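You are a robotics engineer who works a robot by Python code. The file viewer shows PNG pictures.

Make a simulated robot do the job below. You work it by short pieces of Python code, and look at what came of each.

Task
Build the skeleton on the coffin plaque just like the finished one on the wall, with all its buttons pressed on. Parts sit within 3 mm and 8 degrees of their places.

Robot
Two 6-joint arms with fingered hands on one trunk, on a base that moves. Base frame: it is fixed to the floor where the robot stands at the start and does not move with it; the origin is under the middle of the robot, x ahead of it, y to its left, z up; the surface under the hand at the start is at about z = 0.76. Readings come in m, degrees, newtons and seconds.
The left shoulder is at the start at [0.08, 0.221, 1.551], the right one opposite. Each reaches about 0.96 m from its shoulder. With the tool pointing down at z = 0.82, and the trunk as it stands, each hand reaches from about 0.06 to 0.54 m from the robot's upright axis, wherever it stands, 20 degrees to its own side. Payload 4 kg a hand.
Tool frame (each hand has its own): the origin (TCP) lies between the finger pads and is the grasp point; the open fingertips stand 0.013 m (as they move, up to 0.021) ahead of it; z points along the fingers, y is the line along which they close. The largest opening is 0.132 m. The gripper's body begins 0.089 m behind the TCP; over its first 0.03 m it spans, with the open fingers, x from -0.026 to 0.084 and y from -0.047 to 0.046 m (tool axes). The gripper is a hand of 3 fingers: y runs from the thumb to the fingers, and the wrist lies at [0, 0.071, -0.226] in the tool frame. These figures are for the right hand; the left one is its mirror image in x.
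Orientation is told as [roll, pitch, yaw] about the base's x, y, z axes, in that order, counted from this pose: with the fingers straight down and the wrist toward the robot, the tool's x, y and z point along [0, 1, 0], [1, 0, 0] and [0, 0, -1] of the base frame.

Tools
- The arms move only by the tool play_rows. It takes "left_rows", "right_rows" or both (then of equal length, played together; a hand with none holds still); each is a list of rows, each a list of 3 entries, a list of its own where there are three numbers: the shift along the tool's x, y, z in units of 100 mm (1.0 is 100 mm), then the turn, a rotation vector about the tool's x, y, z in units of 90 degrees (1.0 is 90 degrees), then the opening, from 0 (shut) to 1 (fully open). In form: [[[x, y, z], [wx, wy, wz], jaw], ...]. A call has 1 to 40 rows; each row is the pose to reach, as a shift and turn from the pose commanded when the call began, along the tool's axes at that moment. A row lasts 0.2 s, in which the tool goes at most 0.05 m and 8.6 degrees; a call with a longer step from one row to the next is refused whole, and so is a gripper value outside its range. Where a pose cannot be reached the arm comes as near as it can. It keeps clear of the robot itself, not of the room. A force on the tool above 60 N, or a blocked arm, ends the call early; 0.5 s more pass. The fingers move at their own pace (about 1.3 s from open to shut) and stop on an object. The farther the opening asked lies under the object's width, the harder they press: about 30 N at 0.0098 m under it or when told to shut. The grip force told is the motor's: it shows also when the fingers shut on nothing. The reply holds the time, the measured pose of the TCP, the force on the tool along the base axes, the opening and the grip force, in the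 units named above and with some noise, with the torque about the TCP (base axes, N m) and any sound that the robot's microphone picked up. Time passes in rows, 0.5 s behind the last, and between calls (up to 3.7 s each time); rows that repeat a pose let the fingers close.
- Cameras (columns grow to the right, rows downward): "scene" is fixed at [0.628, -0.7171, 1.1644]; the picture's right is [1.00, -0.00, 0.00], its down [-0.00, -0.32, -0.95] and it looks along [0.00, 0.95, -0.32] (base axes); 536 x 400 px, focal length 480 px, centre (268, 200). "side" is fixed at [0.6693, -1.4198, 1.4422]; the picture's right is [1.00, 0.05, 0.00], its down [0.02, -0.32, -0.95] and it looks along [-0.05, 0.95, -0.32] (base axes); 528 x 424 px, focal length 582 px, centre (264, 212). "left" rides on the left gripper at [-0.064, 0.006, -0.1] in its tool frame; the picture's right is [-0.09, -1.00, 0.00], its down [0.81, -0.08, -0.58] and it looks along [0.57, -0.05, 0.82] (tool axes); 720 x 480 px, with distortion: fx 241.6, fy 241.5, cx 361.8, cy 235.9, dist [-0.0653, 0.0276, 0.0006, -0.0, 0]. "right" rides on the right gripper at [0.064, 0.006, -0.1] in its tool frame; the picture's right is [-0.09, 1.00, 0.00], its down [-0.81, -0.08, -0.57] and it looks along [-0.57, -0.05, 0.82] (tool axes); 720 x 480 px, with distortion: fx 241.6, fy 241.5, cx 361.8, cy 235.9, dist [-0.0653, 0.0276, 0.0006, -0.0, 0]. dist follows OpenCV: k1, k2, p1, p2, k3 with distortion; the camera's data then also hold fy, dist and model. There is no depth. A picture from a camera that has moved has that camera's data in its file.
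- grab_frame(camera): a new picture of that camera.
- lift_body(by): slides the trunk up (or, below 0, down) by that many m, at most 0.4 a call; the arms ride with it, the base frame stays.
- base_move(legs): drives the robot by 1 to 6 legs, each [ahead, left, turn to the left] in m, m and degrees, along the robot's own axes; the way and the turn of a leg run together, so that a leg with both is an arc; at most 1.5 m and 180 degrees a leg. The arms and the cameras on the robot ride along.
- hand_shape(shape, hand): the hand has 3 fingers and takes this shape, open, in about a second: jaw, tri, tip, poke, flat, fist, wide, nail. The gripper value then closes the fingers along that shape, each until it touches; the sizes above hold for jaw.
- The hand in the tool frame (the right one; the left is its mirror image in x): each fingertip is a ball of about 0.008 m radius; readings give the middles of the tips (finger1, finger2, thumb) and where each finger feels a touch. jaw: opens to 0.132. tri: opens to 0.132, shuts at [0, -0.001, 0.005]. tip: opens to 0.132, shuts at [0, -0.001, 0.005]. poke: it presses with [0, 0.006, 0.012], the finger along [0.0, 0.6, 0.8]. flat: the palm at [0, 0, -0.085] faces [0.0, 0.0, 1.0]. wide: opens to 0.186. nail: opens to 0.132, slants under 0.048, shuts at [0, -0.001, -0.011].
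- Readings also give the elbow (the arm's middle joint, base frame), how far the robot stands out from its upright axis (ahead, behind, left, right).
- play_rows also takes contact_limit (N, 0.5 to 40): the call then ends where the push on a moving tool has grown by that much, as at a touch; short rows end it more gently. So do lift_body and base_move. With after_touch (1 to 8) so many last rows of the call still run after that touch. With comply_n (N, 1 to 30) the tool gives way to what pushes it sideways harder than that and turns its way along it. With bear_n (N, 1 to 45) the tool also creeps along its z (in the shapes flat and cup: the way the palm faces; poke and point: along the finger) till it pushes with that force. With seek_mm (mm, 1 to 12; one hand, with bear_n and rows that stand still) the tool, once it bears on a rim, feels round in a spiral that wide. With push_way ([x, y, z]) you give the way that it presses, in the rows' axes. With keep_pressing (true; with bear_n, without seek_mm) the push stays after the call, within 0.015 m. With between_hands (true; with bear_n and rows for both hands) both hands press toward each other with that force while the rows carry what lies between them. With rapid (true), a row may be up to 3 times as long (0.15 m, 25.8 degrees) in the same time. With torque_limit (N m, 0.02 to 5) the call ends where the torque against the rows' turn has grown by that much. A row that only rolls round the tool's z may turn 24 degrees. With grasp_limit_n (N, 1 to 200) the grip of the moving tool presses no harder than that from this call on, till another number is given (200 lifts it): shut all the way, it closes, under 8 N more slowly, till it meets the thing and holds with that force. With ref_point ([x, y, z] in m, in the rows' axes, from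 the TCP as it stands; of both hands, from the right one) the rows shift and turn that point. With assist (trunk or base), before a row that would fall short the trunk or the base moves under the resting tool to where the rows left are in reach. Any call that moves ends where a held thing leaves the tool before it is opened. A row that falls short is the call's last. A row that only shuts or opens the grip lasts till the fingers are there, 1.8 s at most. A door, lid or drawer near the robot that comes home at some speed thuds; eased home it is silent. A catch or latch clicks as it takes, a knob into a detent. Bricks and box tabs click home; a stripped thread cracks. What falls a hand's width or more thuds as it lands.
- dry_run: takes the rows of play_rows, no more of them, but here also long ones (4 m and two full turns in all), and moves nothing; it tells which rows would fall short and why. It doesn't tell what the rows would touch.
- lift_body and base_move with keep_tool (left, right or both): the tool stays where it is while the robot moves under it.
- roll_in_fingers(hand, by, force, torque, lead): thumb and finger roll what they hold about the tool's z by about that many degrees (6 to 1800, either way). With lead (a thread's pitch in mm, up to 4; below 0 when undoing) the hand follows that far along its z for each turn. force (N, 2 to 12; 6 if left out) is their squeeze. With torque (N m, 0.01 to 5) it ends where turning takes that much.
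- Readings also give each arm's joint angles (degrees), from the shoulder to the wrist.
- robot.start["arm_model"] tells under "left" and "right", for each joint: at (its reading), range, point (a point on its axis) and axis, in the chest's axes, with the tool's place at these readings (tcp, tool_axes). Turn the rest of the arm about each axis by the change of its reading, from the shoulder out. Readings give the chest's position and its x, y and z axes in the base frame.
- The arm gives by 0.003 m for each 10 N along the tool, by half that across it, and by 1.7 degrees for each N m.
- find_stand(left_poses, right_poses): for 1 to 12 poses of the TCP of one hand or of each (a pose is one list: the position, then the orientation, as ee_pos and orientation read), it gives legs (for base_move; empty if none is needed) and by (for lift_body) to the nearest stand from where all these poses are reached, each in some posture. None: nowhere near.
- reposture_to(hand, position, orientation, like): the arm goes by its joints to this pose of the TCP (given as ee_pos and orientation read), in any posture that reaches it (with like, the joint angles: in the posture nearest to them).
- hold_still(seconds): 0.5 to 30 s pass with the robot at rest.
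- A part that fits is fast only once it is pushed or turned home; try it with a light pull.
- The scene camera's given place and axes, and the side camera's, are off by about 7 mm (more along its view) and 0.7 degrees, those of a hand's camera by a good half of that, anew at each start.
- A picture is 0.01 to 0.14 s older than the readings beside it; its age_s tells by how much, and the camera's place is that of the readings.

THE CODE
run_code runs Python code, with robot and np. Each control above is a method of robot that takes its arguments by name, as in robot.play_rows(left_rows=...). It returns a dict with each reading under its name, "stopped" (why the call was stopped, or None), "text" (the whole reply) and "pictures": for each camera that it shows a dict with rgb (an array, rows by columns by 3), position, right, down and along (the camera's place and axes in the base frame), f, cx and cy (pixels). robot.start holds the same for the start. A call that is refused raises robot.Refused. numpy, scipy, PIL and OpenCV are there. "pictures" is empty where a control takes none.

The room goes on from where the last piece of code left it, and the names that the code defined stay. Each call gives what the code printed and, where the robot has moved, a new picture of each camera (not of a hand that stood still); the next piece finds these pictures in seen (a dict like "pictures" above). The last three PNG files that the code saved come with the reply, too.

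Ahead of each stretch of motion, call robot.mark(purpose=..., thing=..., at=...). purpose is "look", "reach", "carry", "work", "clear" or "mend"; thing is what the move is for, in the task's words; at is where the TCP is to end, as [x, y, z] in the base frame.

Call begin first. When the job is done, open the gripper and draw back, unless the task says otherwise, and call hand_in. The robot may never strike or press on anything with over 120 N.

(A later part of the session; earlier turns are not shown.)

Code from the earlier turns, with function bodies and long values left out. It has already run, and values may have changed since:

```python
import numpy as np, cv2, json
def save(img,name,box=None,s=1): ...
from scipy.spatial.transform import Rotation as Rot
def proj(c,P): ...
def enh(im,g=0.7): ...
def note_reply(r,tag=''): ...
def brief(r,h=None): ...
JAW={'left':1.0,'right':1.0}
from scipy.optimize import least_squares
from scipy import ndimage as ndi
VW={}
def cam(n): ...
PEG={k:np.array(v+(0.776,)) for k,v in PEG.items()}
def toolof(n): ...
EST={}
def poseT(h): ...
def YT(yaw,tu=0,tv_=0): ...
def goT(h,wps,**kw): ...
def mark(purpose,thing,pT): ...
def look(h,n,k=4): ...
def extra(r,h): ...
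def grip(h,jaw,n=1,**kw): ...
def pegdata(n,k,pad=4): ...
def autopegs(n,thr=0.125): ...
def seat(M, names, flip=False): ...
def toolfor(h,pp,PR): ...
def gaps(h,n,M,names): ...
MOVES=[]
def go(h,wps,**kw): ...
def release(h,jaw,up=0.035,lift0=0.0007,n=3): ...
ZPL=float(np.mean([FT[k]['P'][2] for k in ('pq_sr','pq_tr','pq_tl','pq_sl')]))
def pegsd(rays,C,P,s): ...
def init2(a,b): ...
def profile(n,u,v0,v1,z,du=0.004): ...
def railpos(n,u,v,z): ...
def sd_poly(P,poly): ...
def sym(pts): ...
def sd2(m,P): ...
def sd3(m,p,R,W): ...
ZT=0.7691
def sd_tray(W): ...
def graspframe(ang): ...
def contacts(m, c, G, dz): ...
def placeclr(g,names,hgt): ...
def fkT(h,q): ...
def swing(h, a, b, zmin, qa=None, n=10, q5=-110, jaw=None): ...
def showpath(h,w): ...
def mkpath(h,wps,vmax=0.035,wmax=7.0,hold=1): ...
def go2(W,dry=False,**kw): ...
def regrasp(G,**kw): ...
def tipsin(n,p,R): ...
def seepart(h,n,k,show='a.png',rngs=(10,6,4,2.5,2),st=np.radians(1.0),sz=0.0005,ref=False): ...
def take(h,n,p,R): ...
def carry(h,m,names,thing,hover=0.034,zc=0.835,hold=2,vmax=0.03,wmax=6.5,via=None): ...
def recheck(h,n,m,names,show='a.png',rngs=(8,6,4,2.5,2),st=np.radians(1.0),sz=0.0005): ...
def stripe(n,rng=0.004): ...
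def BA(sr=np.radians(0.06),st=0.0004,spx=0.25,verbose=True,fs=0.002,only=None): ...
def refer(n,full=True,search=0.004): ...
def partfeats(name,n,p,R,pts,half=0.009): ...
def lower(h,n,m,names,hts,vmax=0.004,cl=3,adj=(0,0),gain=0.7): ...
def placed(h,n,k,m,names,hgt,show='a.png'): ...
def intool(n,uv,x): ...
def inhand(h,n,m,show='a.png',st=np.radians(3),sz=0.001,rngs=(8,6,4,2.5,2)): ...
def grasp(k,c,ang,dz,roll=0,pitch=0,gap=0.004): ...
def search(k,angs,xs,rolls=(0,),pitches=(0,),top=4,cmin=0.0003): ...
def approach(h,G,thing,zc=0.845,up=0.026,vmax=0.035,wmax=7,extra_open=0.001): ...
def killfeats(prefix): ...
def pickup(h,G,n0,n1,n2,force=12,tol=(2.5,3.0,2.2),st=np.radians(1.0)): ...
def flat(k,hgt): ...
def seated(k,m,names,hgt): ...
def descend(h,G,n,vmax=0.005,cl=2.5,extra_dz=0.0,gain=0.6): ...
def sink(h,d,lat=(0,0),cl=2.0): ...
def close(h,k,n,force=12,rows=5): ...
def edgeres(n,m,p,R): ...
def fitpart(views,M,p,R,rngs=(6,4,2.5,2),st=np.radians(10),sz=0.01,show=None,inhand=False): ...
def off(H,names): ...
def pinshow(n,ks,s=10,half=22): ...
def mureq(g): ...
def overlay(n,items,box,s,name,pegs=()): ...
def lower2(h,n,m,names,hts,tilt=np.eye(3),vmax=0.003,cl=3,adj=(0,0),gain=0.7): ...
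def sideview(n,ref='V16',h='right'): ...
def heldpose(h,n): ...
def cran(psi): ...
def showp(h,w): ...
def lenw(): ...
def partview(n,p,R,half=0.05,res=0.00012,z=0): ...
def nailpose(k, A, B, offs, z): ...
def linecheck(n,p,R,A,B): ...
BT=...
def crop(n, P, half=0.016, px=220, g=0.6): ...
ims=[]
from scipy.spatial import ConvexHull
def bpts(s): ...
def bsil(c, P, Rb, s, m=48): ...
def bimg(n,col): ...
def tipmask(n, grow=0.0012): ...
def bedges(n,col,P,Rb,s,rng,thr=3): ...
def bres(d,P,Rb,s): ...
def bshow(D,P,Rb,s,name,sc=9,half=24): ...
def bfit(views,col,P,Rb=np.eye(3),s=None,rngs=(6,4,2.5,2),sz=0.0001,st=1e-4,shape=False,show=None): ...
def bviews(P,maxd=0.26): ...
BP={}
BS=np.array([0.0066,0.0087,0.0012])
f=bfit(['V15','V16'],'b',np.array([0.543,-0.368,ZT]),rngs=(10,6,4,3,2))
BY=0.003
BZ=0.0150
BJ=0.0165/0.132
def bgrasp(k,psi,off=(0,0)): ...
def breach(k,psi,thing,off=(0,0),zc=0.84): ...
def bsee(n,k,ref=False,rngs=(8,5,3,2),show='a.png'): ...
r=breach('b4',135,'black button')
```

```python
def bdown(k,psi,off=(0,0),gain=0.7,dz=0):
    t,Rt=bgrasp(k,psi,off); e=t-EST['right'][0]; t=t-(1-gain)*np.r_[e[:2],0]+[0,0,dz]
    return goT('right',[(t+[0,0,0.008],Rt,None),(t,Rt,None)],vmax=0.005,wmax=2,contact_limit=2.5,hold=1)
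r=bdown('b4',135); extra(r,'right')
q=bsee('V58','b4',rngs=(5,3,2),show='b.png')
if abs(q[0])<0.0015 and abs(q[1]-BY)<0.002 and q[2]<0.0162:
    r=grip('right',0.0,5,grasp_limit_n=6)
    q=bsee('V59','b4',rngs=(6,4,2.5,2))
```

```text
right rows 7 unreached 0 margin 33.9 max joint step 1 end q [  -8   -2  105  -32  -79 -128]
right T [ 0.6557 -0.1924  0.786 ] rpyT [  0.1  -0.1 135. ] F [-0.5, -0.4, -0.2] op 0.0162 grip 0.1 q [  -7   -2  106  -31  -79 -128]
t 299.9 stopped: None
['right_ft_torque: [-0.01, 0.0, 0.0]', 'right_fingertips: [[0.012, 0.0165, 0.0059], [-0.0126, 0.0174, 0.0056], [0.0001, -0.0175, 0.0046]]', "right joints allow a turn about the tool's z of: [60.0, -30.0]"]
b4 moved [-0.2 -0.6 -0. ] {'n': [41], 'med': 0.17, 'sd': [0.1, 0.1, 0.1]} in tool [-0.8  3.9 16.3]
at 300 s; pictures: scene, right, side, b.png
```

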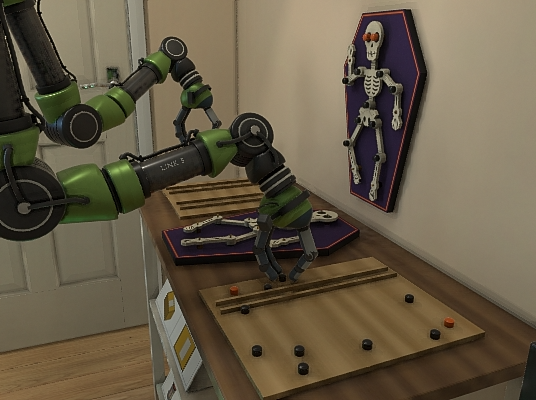

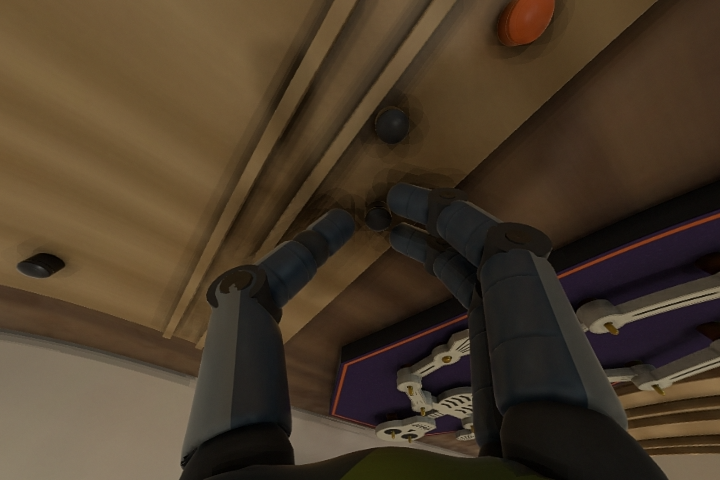

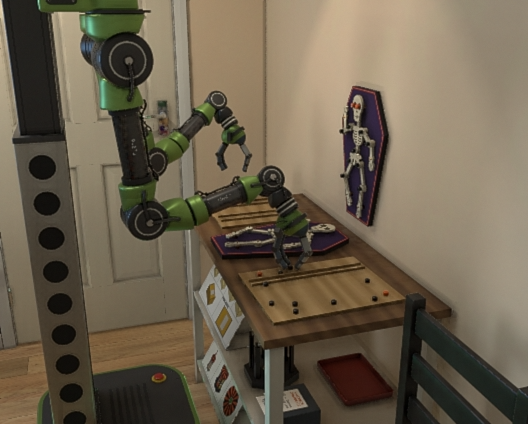

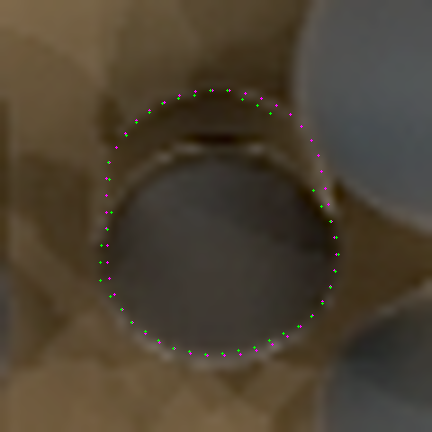

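```python
r=sink('right',0.0025,lat=(-0.0004,0.0005),cl=1.8)
r=grip('right',0.0,5,grasp_limit_n=6)
q=bsee('V59','b4',ref=True,rngs=(6,4,2.5,2))
```

```text
right rows 5 unreached 0 margin 36.3 max joint step 1 end q [  -8   -2  105  -32  -78 -128]
right T [ 0.6575 -0.1901  0.7838] rpyT [  0.   -0.1 135. ] F [0.3, -0.8, 0.2] op 0.0161 grip 0.1 q [  -8   -2  105  -32  -78 -128]
t 301.3 stopped: None
['right_ft_torque: [-0.03, 0.0, -0.03]', 'right_fingertips: [[0.012, 0.0165, 0.0059], [-0.0126, 0.0174, 0.0056], [0.0001, -0.0175, 0.0046]]', "right joints allow a turn about the tool's z of: [60.0, -30.0]"]
right T [ 0.6571 -0.1903  0.7841] rpyT [  0.1  -0.1 135. ] F [0.3, 0.3, 0.6] op 0.0038 grip 5.5 q [  -8   -2  106  -32  -78 -128]
t 303.0 stopped: None
['right_mean force: [-0.24, -0.3, 0.33]', 'right_ft_torque: [0.01, 0.02, -0.03]', 'right_fingertips: [[0.012, 0.0089, 0.0055], [-0.0117, 0.0092, 0.0049], [-0.0001, -0.0111, 0.0039]]', 'right_touch: [[0.0061, 0.0066, 0.0052], [-0.006, 0.0061, 0.0051], [-0.0001, -0.0053, 0.0061]]', "right joints allow a turn about the tool's z of: [60.0, -30.0]"]
  V59 2 pts rms 0.17 worst ribp1 0.2; 10 line pts rms 0.07 e [0.05 0.01 0.  ] [ 0.1 -0.1  0.3]
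b4 moved [ 1.5  3.4 -0. ] {'n': [8], 'med': 0.13, 'sd': [0.28, 0.46, 0.1]} in tool [-1.4  4.6 14.3]
at 303 s; pictures: scene, right, side, a.png
```

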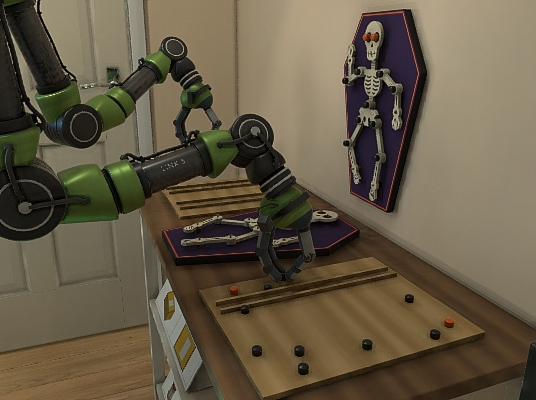

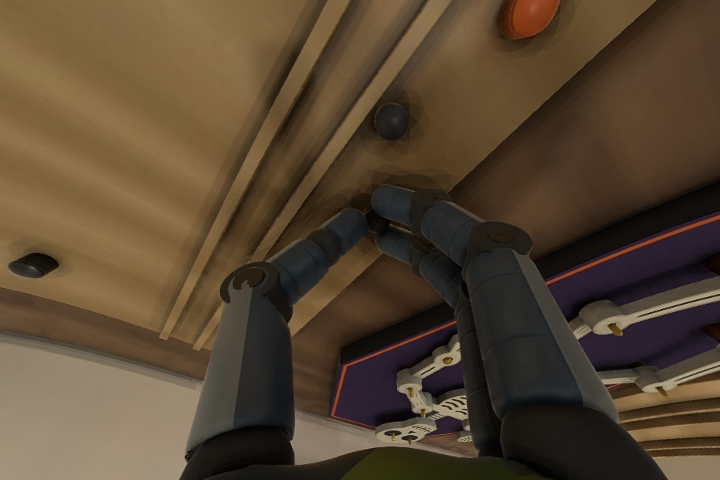

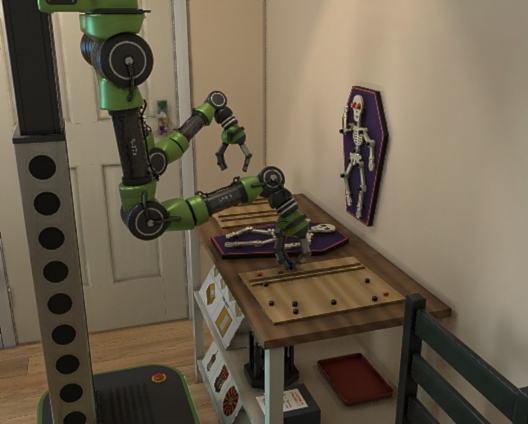

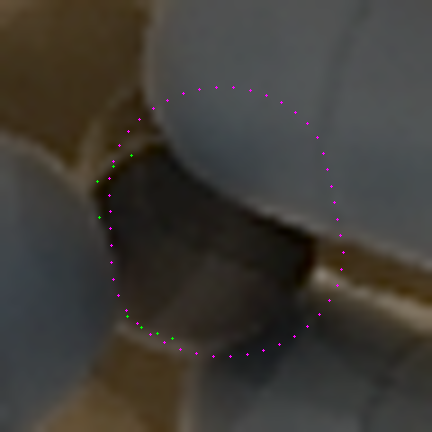

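```python
def bedges2(n,col,P,Rb,s,rng,thr=2.5,m=96):
    c=cam(n); q,N=bsil(c,P,Rb,s,m); I=bimg(n,col); ss=np.arange(-rng-1,rng+1.01,0.25); G=q[:,None]+ss[None,:,None]*N[:,None]
    V=ndi.map_coordinates(I,[G[...,1],G[...,0]],order=1,mode='nearest')
    g=-ndi.gaussian_filter1d(V,2.4,axis=1,order=1)*4; g[:,:4]=0; g[:,-4:]=0; i=np.clip(g.argmax(1),1,len(ss)-2); k=np.arange(len(i)); a,b,cc=g[k,i-1],g[k,i],g[k,i+1]
    d=ss[i]+0.25*np.clip(0.5*(a-cc)/np.minimum(a-2*b+cc,-1e-6),-1,1); u=q+d[:,None]*N
    rgb=VW[n]['c']['rgb'].astype(np.float32); smp=lambda w:np.stack([ndi.map_coordinates(rgb[...,j],[w[:,1],w[:,0]],order=1,mode='nearest') for j in range(3)],1)
    o=smp(u+1.8*N); ins=smp(u-1.8*N)
    ok=(b>thr)&(i>4)&(i<len(ss)-5)&(o[:,0]>o[:,2]*1.22)&(ins[:,0]>=ins[:,2]*0.97)
    return dict(n=n,c=c,u=u[ok],N=N[ok])
def bhand(n,k,q0,zfix=None,sxy=0.001,show='a.png',rngs=(4,3,2,2)):
    # in-hand fit: q = bottom centre in the tool frame; upright in the tool
    tp,tR=toolof(n); q0=np.array(q0,float); x=np.zeros(2); Rb=tR@np.diag([1,-1,-1.])
    ps=lambda x:(tp+tR@(q0+np.r_[x*1e-3,0]),Rb,BS)
    for rng in rngs:
        d=bedges2(n,k[0],*ps(x),rng)
        def rf(x):
            a=bres(d,*ps(x))/0.35 if len(d['u']) else np.zeros(0); return np.r_[a*np.sqrt(np.log1p(a**2)/(a**2+1e-12))*0.6,x*1e-3/sxy]
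        f=least_squares(rf,x); x=f.x
    sd=np.sqrt(np.diag(np.linalg.pinv(f.jac.T@f.jac))); q=q0+np.r_[x*1e-3,0]
    print(k,'in hand',np.round(q*1e3,1),'n',len(d['u']),'sd',np.round(sd,2),'med %.2f'%(np.median(np.abs(f.fun))*0.58))
    if show: bshow([d],*ps(x),show,sc=14,half=22)
    return q
def btips(n):
    T=VW[n]['tips']; f=least_squares(lambda c:np.linalg.norm(T[:,:2]-c,axis=1)-[0.0131,0.0131,0.0146],[0,0.003]); return f.x
print(np.round(btips('V59')*1e3,1))
q=bhand('V59','b4',np.r_[btips('V59'),0.0144])
```

```text
[0.1 3.5]
b4 in hand [-0.4  3.6 14.4] n 37 sd [0.11 0.13] med 0.30
at 303 s; pictures: a.png
```

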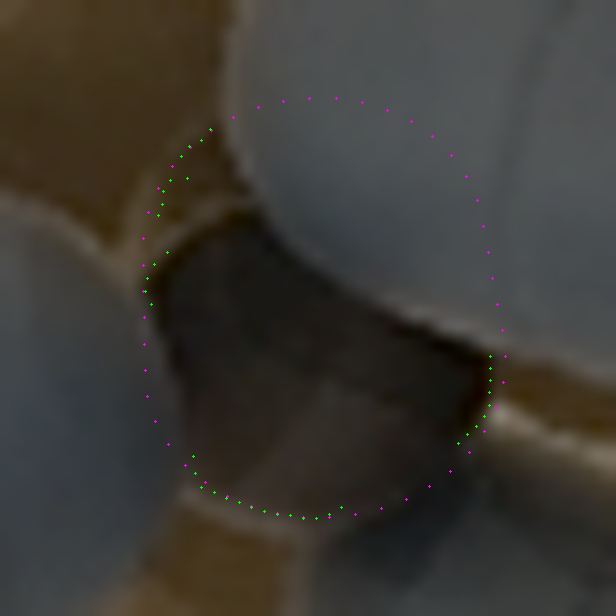

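```python
BQ=np.array([-0.0002,0.00345,0.0144])
def bpose(pg,psi,hgt): Rt=YT(psi); return np.r_[PEG[pg][:2],ZPL+hgt]-Rt@BQ,Rt
def bcarry(pg,psi,thing,hover=0.029,zc=0.838):
    hp,hR=bpose(pg,psi,hover); p0,R0_=EST['right']; mark('carry',thing,hp-[0,0,hover-0.0176]); d=hp-p0; d[2]=0; d/=np.linalg.norm(d)
    return goT('right',[(np.r_[(p0+0.004*d)[:2],zc-0.012],R0_,None),(np.r_[(hp-0.03*d)[:2],zc],hR,None),(hp,hR,None)],vmax=0.033,wmax=6,hold=2)
def bcheck(n,pg,full=False):
    look('right',n); refer(n,full=full); tp,tR=toolof(n); EST['right']=(tp,tR); e=tp+tR@BQ-np.r_[PEG[pg][:2],ZPL]
    print('button bottom minus peg',np.round(e*1e3,1),'tips say',np.round(btips(n)*1e3,1)); return e
def bover(n,pg,name='a.png'):
    tp,tR=toolof(n); c=cam(n); q,N=bsil(c,tp+tR@BQ,tR@np.diag([1,-1,-1.]),BS); x0,y0=np.round(q.mean(0)).astype(int)-[36,44]; sc=9
    im=cv2.resize(enh(c['rgb'][y0:y0+76,x0:x0+72],0.6),None,fx=sc,fy=sc,interpolation=cv2.INTER_CUBIC)
    for a in q: cv2.circle(im,tuple(np.round((a-[x0,y0]+0.5)*sc-0.5).astype(int)),1,(255,0,255),-1)
    th=np.linspace(0,6.28,40)
    for a in proj(c,np.vstack([np.c_[PEG[pg][0]+r_*np.cos(th),PEG[pg][1]+r_*np.sin(th),np.full(40,ZPL+0.0174)] for r_ in (0.0024,0.0105)]+[np.r_[PEG[pg][:2],ZPL+0.0238]])): cv2.circle(im,tuple(np.round((a-[x0,y0]+0.5)*sc-0.5).astype(int)),1,(0,255,255),-1)
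    if name: save(im,name)
    return im
r=bcarry('knR',150,'black button'); extra(r,'right')
e=bcheck('V60','knR'); bover('V60','knR'); pinshow('V60',['hipR','hipL','knL','anR','anL','waist'],s=6)
```

```text
right rows 11 unreached 0 margin 26.4 max joint step 4 end q [ -32   -1  110  -35  -89 -124]
right T [ 0.6131 -0.0303  0.8196] rpyT [  0.    0.1 150.3] F [-0.1, 0.2, -1.1] op 0.0038 grip 5.9 q [ -32   -1  111  -35  -88 -124]
t 305.3 stopped: None
['right_mean force: [0.05, -0.05, -0.37]', 'right_ft_torque: [0.0, 0.04, 0.0]', 'right_fingertips: [[0.012, 0.0089, 0.0055], [-0.0117, 0.0092, 0.0049], [-0.0001, -0.0111, 0.0039]]', 'right_touch: [[0.0065, 0.0061, 0.005], [-0.0061, 0.0059, 0.0053], [-0.0002, -0.0039, 0.0064]]', "right joints allow a turn about the tool's z of: [40.0, -40.0]"]
  V60 4 pts rms 0.28 worst w_bl 0.5; 22 line pts rms 0.08 e [-0.04 -0.01 -0.09] [-0.5  0.1 -0. ]
button bottom minus peg [-0.1  0.4 27.9] tips say [0.1 3.5]
at 305 s; pictures: scene, right, side, a.png, b.png
```

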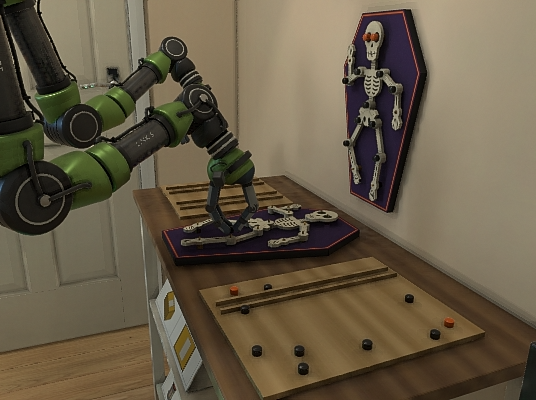

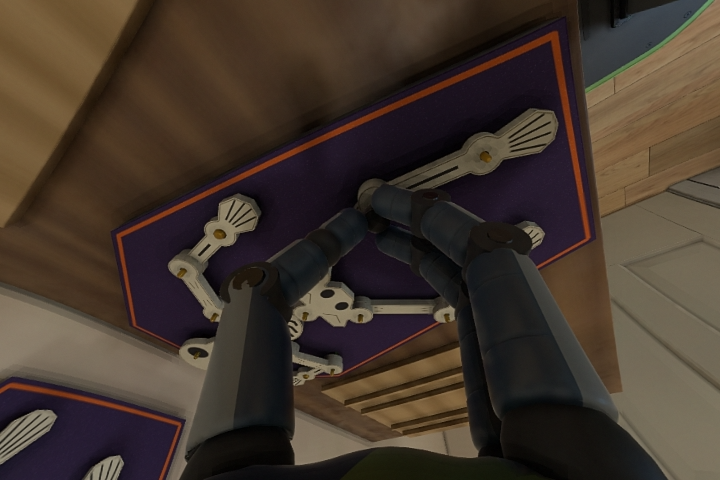

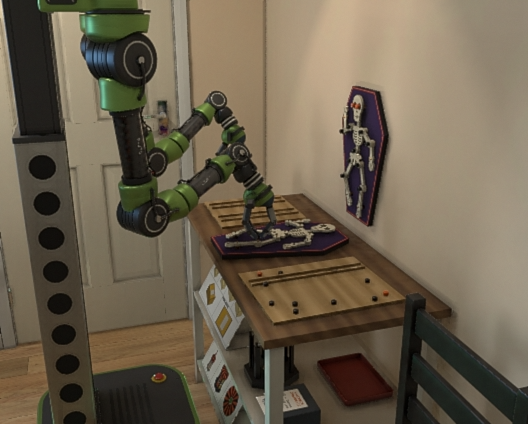

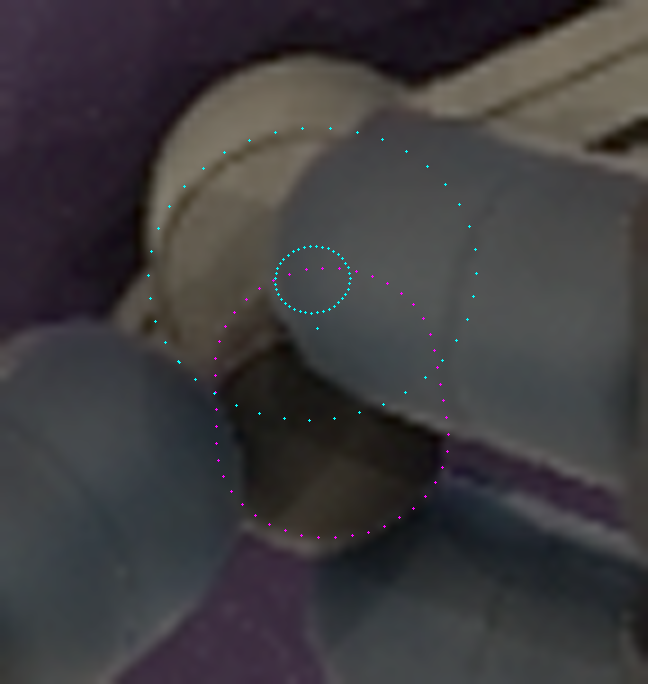

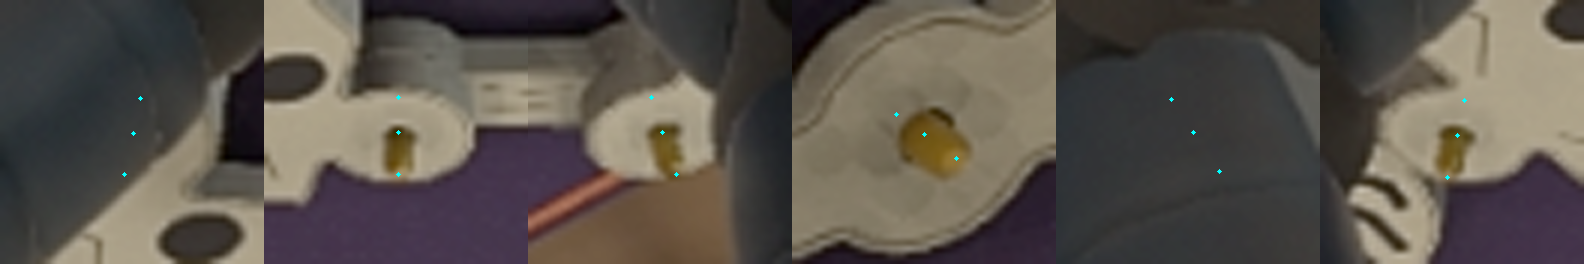

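```python
def blower(pg,psi,e,hts,gain=0.6,cl=3,vmax=0.0025):
    w=[]
    for z in hts:
        hp,hR=bpose(pg,psi,z); w.append((hp+(1-gain)*np.r_[e[:2],0],hR,None))
    return goT('right',w,vmax=vmax,wmax=1.5,contact_limit=cl,hold=1)
r=blower('knR',150,e,[0.025,0.0165]); extra(r,'right')
e=bcheck('V61','knR'); bover('V61','knR')
```

```text
right rows 8 unreached 0 margin 26.8 max joint step 1 end q [ -32   -1  109  -35  -87 -122]
right T [ 0.6112 -0.0313  0.8139] rpyT [  0.    0.  150.4] F [0.9, -0.1, 0.1] op 0.0042 grip 6.1 q [ -32   -2  110  -35  -87 -123]
t 307.1 stopped: stopped in row 7 (right hand): the force on the tool changed by as much as was asked; the commanded pose now lies on the row's line, as far along as the tool got
['right_ft_torque: [0.0, -0.01, -0.03]', 'right_fingertips: [[0.012, 0.0089, 0.0055], [-0.0117, 0.0092, 0.0049], [-0.0002, -0.0113, 0.0027]]', 'right_touch: [[0.0057, 0.0061, 0.006], [-0.0062, 0.0058, 0.0053], [0.0, -0.0037, 0.0064]]', "right joints allow a turn about the tool's z of: [40.0, -40.0]", "stopped in row 7 (right hand): the force on the tool changed by as much as was asked; the commanded pose now lies on the row's line, as far along as the tool got"]
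  V61 4 pts rms 0.25 worst w_bl 0.4; 22 line pts rms 0.10 e [-0.02 -0.04  0.04] [0.  0.9 0.7]
button bottom minus peg [-1.   0.1 21.3] tips say [0.1 3.3]
at 307 s; pictures: scene, right, side, a.png
```

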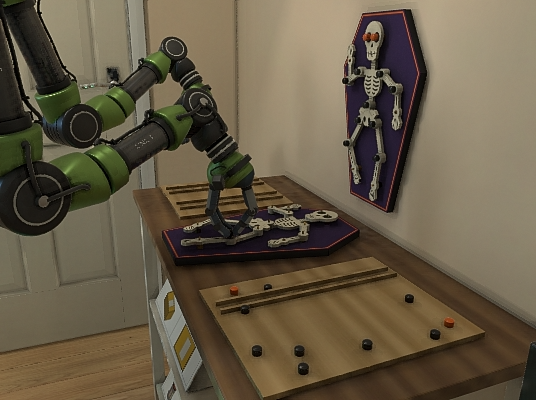

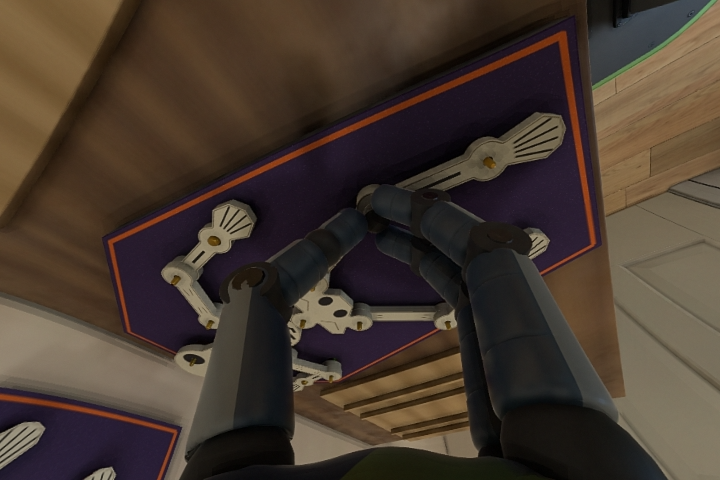

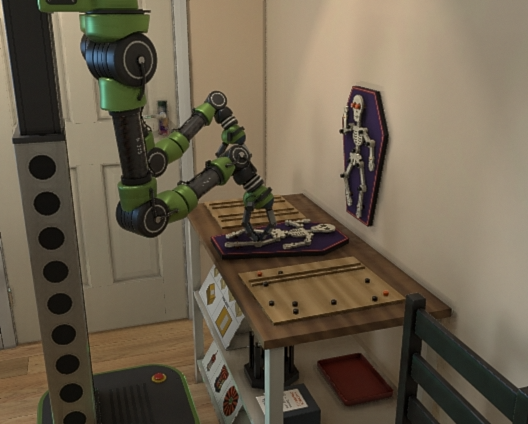

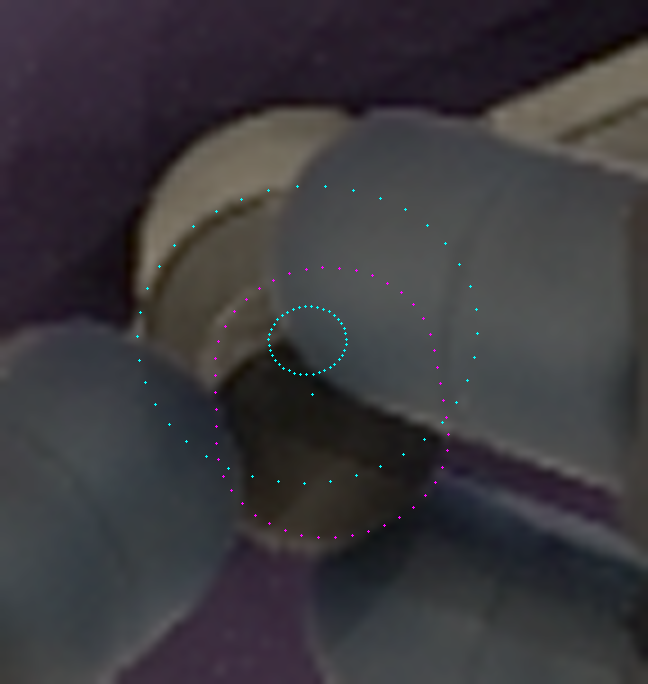

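```python
p0,R0_=EST['right']; mark('work','black button',p0-[0,0,0.004])
r=goT('right',[(p0+[0.0004,0,-0.0075],R0_,None)],vmax=0.0015,contact_limit=12,hold=1); extra(r,'right')
e=bcheck('V62','knR'); bover('V62','knR')
```

```text
right rows 9 unreached 0 margin 27.8 max joint step 1 end q [ -32   -1  108  -35  -86 -122]
right T [ 0.612  -0.0317  0.8089] rpyT [ -0.1   0.  150.4] F [-0.1, 0.5, 3.7] op 0.0043 grip 6.0 q [ -32   -2  110  -35  -87 -122]
t 309.3 stopped: None
['right_ft_torque: [0.01, -0.01, 0.0]', 'right_fingertips: [[0.0123, 0.0087, 0.0049], [-0.0117, 0.0092, 0.0049], [-0.0002, -0.0113, 0.0027]]', 'right_touch: [[0.0057, 0.0071, 0.007], [-0.0058, 0.0057, 0.0062], [0.0, -0.0034, 0.0043]]', "right joints allow a turn about the tool's z of: [40.0, -40.0]"]
  V62 4 pts rms 0.23 worst w_bl 0.3; 22 line pts rms 0.09 e [-0.04  0.02  0.03] [0.1 0.9 0.7]
button bottom minus peg [-0.4 -0.1 16.5] tips say [0.2 3.4]
at 309 s; pictures: scene, right, side, a.png
```

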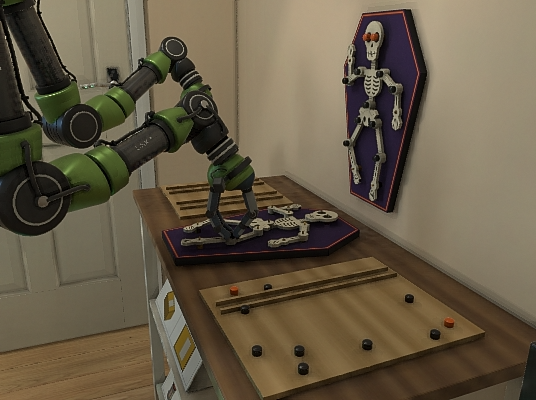

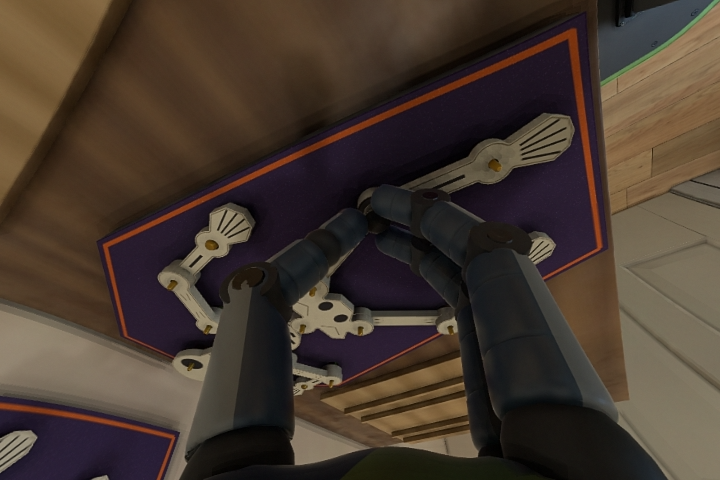

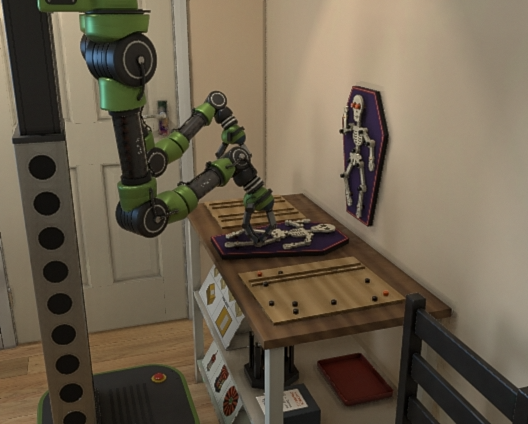

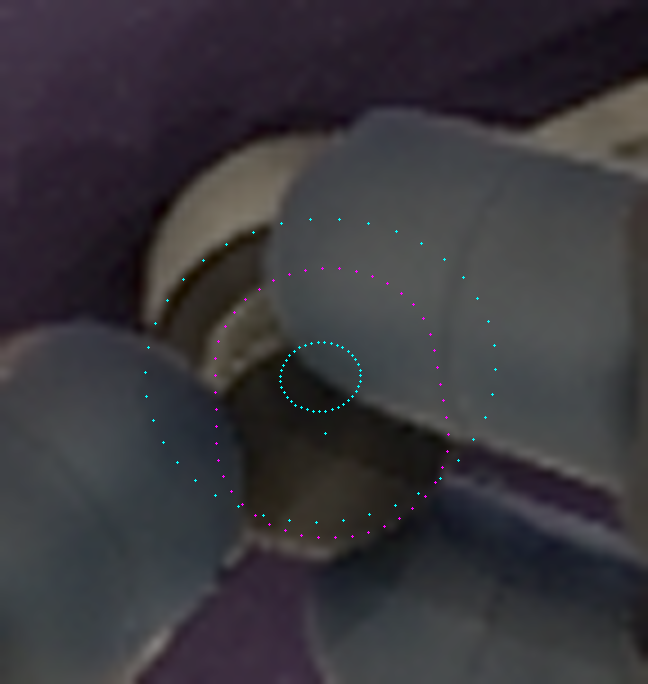

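```python
for mv in MOVES[-2:]:
    print(mv['r']['text']); print([k for k in mv['r'].keys()]); print()
a=VW['V60']['c']['rgb'][195:245,355:405]; b=VW['V62']['c']['rgb'][195:245,355:405]; c_=VW['V61']['c']['rgb'][195:245,355:405]
save(cv2.resize(enh(np.hstack([a,c_,b]),0.5),None,fx=10,fy=10,interpolation=cv2.INTER_CUBIC),'a.png')
```

```text
t: 307.1
left_ee_pos: [0.4724, 0.6263, 0.9073]
left_orientation: [0.2, 0.0, 160.4]
left_contact_force: [0.0, -0.1, 0.1]
left_ft_torque: [-0.02, 0.0, -0.01]
left_opening: 0.0652
left_grasp_force: 0.0
left_shape: jaw
left_fingertips: [[-0.0117, 0.041, 0.0048], [0.0129, 0.0411, 0.0052], [-0.0005, -0.0418, 0.0043]]
left_joint angles: [30.3, 11.9, 0.0, 110.2, 38.6, -103.2, 125.0]
left_elbow: [0.2127, 0.4079, 0.9846]
right_ee_pos: [0.5838, 0.1837, 0.8139]
right_orientation: [0.0, 0.0, 170.8]
right_contact_force: [0.9, -0.1, 0.1]
right_ft_torque: [0.0, -0.01, -0.03]
right_opening: 0.0042
right_grasp_force: 6.1
right_shape: jaw
right_fingertips: [[0.012, 0.0089, 0.0055], [-0.0117, 0.0092, 0.0049], [-0.0002, -0.0113, 0.0027]]
right_touch: [[0.0057, 0.0061, 0.006], [-0.0062, 0.0058, 0.0053], [0.0, -0.0037, 0.0064]]
right_joint angles: [-32.1, -1.8, 0.0, 110.3, -34.6, -87.4, -122.9]
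right_elbow: [0.3058, -0.0743, 0.9677]
right joints allow a turn about the tool's z of: [40.0, -40.0]
trunk travel left (down, up): [-0.596, 0.244]
robot x, y, heading: [0.1415, 0.0846, 20.4]
stands out: [0.565, 0.29, 0.498, 0.319]
chest position: [0.1415, 0.0858, 1.3428]
chest axes: [[0.9359, 0.3523, -0.0019], [-0.3523, 0.9359, -0.0008], [0.0015, 0.0015, 1.0]]
stopped in row 7 (right hand): the force on the tool changed by as much as was asked; the commanded pose now lies on the row's line, as far along as the tool got
['stopped', 'text', 't', 'left_ee_pos', 'left_orientation', 'left_contact_force', 'left_ft_torque', 'left_opening', 'left_grasp_force', 'left_shape', 'left_fingertips', 'left_joint angles', 'left_elbow', 'right_ee_pos', 'right_orientation', 'right_contact_force', 'right_ft_torque', 'right_opening', 'right_grasp_force', 'right_shape', 'right_fingertips', 'right_touch', 'right_joint angles', 'right_elbow', "right joints allow a turn about the tool's z of", 'trunk travel left (down, up)', 'robot x, y, heading', 'stands out', 'chest position', 'chest axes', 'stopped in row 7 (right hand)', 'pictures']

t: 309.3
left_ee_pos: [0.4723, 0.6263, 0.9072]
left_orientation: [0.2, 0.0, 160.4]
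left_contact_force: [0.7, 0.4, 0.6]
left_ft_torque: [0.0, -0.04, 0.01]
left_opening: 0.0652
left_grasp_force: 0.0
left_shape: jaw
left_fingertips: [[-0.0117, 0.041, 0.0048], [0.0129, 0.0411, 0.0052], [-0.0005, -0.0418, 0.0043]]
left_joint angles: [30.3, 11.9, 0.0, 110.2, 38.6, -103.1, 125.0]
left_elbow: [0.2104, 0.4084, 0.9849]
right_ee_pos: [0.5847, 0.1836, 0.8089]
right_orientation: [-0.1, 0.0, 170.8]
right_contact_force: [-0.1, 0.5, 3.7]
right_ft_torque: [0.01, -0.01, 0.0]
right_opening: 0.0043
right_grasp_force: 6.0
right_shape: jaw
right_fingertips: [[0.0123, 0.0087, 0.0049], [-0.0117, 0.0092, 0.0049], [-0.0002, -0.0113, 0.0027]]
right_touch: [[0.0057, 0.0071, 0.007], [-0.0058, 0.0057, 0.0062], [0.0, -0.0034, 0.0043]]
right_joint angles: [-32.0, -1.8, 0.0, 109.6, -34.6, -86.7, -122.5]
right_elbow: [0.3058, -0.0743, 0.9677]
right joints allow a turn about the tool's z of: [40.0, -40.0]
trunk travel left (down, up): [-0.596, 0.244]
robot x, y, heading: [0.1415, 0.0846, 20.4]
stands out: [0.565, 0.29, 0.498, 0.318]
chest position: [0.1411, 0.0858, 1.3429]
chest axes: [[0.9359, 0.3523, -0.0016], [-0.3523, 0.9359, -0.0009], [0.0012, 0.0014, 1.0]]
['stopped', 'text', 't', 'left_ee_pos', 'left_orientation', 'left_contact_force', 'left_ft_torque', 'left_opening', 'left_grasp_force', 'left_shape', 'left_fingertips', 'left_joint angles', 'left_elbow', 'right_ee_pos', 'right_orientation', 'right_contact_force', 'right_ft_torque', 'right_opening', 'right_grasp_force', 'right_shape', 'right_fingertips', 'right_touch', 'right_joint angles', 'right_elbow', "right joints allow a turn about the tool's z of", 'trunk travel left (down, up)', 'robot x, y, heading', 'stands out', 'chest position', 'chest axes', 'pictures']
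at 309 s; pictures: a.png
```

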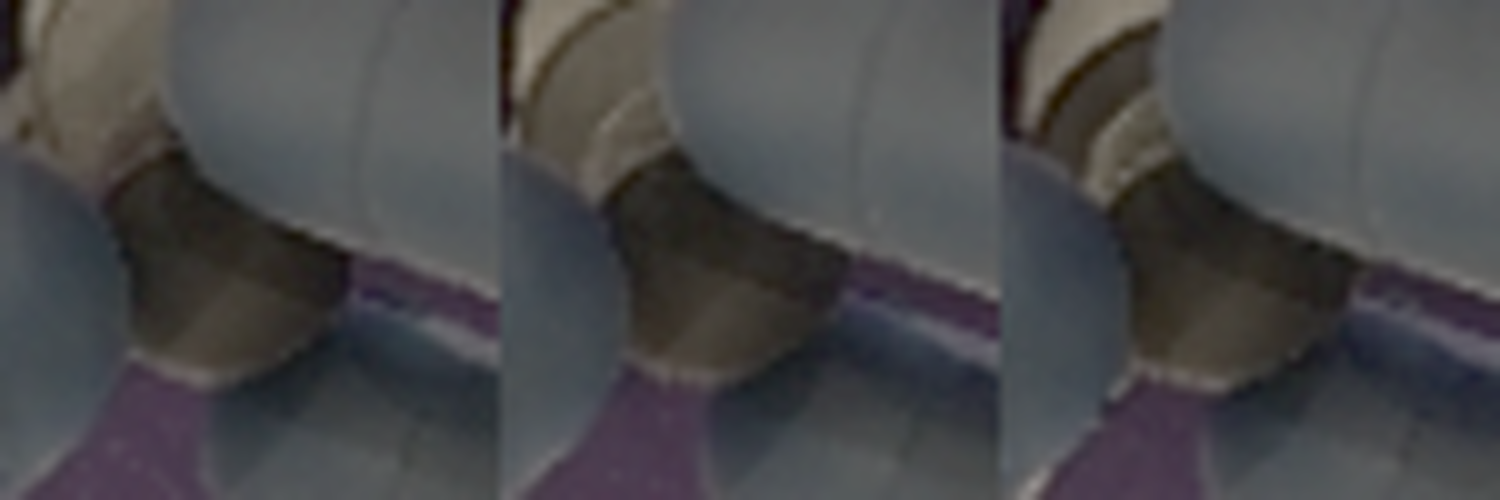

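```python
p0,R0_=EST['right']
r=goT('right',[(p0+[0.0,0,-0.005],R0_,None)],vmax=0.0012,contact_limit=12,hold=2); extra(r,'right')
e=bcheck('V63','knR')
a=VW['V60']['c']['rgb'][195:245,355:405]; b=VW['V62']['c']['rgb'][195:245,355:405]; c_=VW['V63']['c']['rgb'][195:245,355:405]
save(cv2.resize(enh(np.hstack([a,b,c_]),0.5),None,fx=10,fy=10,interpolation=cv2.INTER_CUBIC),'a.png')
```

```text
right rows 9 unreached 0 margin 28.4 max joint step 1 end q [ -32   -1  108  -35  -86 -122]
right T [ 0.6128 -0.0313  0.8094] rpyT [ -0.3   0.  150.3] F [-2.7, -0.3, 12.1] op 0.0055 grip 6.5 q [ -32   -2  109  -34  -86 -122]
t 311.3 stopped: None
['right_mean force: [-3.15, 0.43, 12.78]', 'right_ft_torque: [-0.01, 0.06, -0.03]', 'right_fingertips: [[0.0123, 0.0087, 0.0049], [-0.0117, 0.0092, 0.0049], [-0.0007, -0.0102, 0.0023]]', 'right_touch: [[0.0073, 0.0064, 0.0082], [-0.0072, 0.0074, 0.0073], [-0.0004, -0.0038, 0.004]]', "right joints allow a turn about the tool's z of: [40.0, -40.0]", 'heard: snap']
  V63 4 pts rms 0.27 worst w_bl 0.4; 22 line pts rms 0.06 e [-0.08 -0.04 -0.  ] [-0.3  0.5  1.1]
button bottom minus peg [ 0.1  0.1 15.9] tips say [0.2 4.2]
at 311 s; pictures: scene, side, a.png
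```

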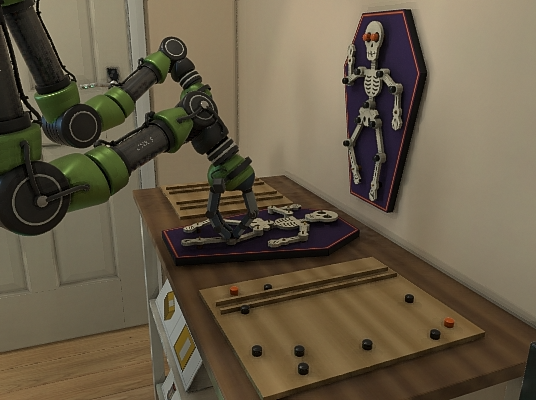

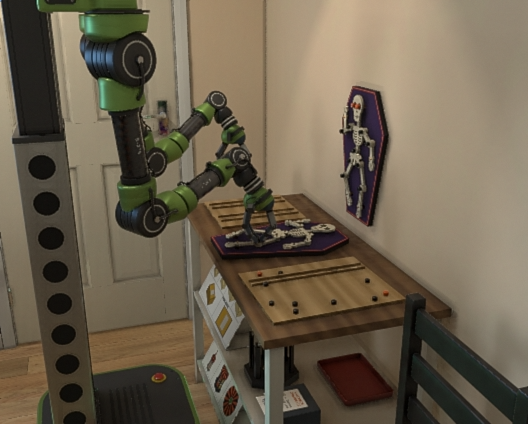

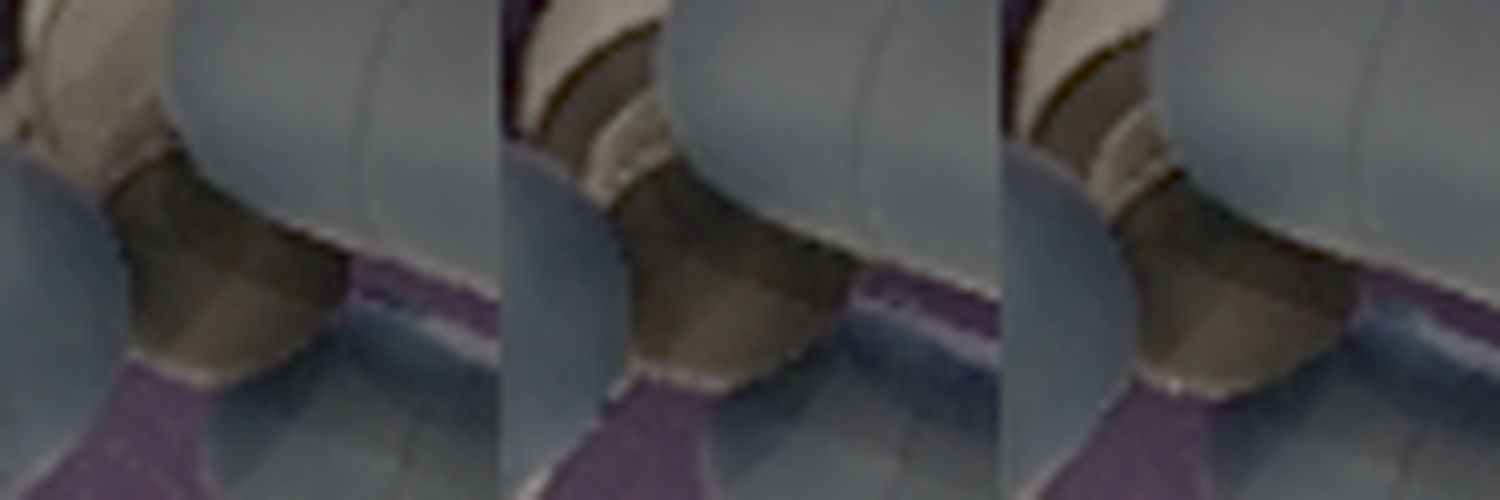

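```python
def brelease(thing,unload=0.004,up=0.028):
    mark('clear',thing,EST['right'][0]+np.array([0,0,up])); z=lambda a:[0,0,-a*10]
    rows=[[z(unload*0.6),[0,0,0],0.0],[z(unload),[0,0,0],BJ],[z(unload),[0,0,0],BJ],[z(unload+0.003),[0,0,0],BJ],[z(unload+0.011),[0,0,0],BJ],[z(unload+up*0.75),[0,0,0],BJ],[z(unload+up),[0,0,0],BJ],[z(unload+up),[0,0,0],BJ]]
    r=note_reply(robot.play_rows(right_rows=rows)); JAW['right']=BJ; EST['right']=poseT('right'); brief(r,'right'); return r
def bverify(n,k,pg,show='a.png'):
    look('right',n); refer(n,full=False); EST['right']=toolof(n)
    f=bfit([n],k[0],np.r_[PEG[pg][:2],ZPL+0.0174],rngs=(3,2,2),sz=0.0001,show=None); print(pg,'button (height fixed) minus peg',np.round((f[0]-np.r_[PEG[pg][:2],ZPL])*1e3,1),f[3])
    d=bedges(n,k[0],np.r_[PEG[pg][:2],ZPL+0.0174],np.eye(3),BS,2.5)
    return bshow([d],np.r_[PEG[pg][:2],ZPL+0.0174],np.eye(3),BS,show,sc=10,half=28)
r=brelease('black button'); extra(r,'right')
im=bverify('V64','b4','knR'); DONE={'knR':'b4'}; del BP['b4']
```

```text
right T [ 0.6122 -0.031   0.8333] rpyT [  0.   -0.1 150.4] F [0.9, -0.2, -0.5] op 0.0172 grip 0.2 q [ -32   -1  113  -34  -90 -125]
t 313.2 stopped: None
['right_ft_torque: [0.01, -0.02, -0.01]', 'right_fingertips: [[0.0126, 0.0171, 0.0049], [-0.0128, 0.0163, 0.0054], [0.0003, -0.0171, 0.0034]]', "right joints allow a turn about the tool's z of: [40.0, -40.0]"]
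  V64 8 pts rms 0.37 worst w_br 0.6; 22 line pts rms 0.08 e [-0.05  0.06 -0.05] [-0.3  0.5  0.8]
knR button (height fixed) minus peg [ 0.5  0.4 17.4] {'n': [40], 'med': 0.2, 'sd': [0.1, 0.14, 0.1]}
at 313 s; pictures: scene, right, side, a.png
```

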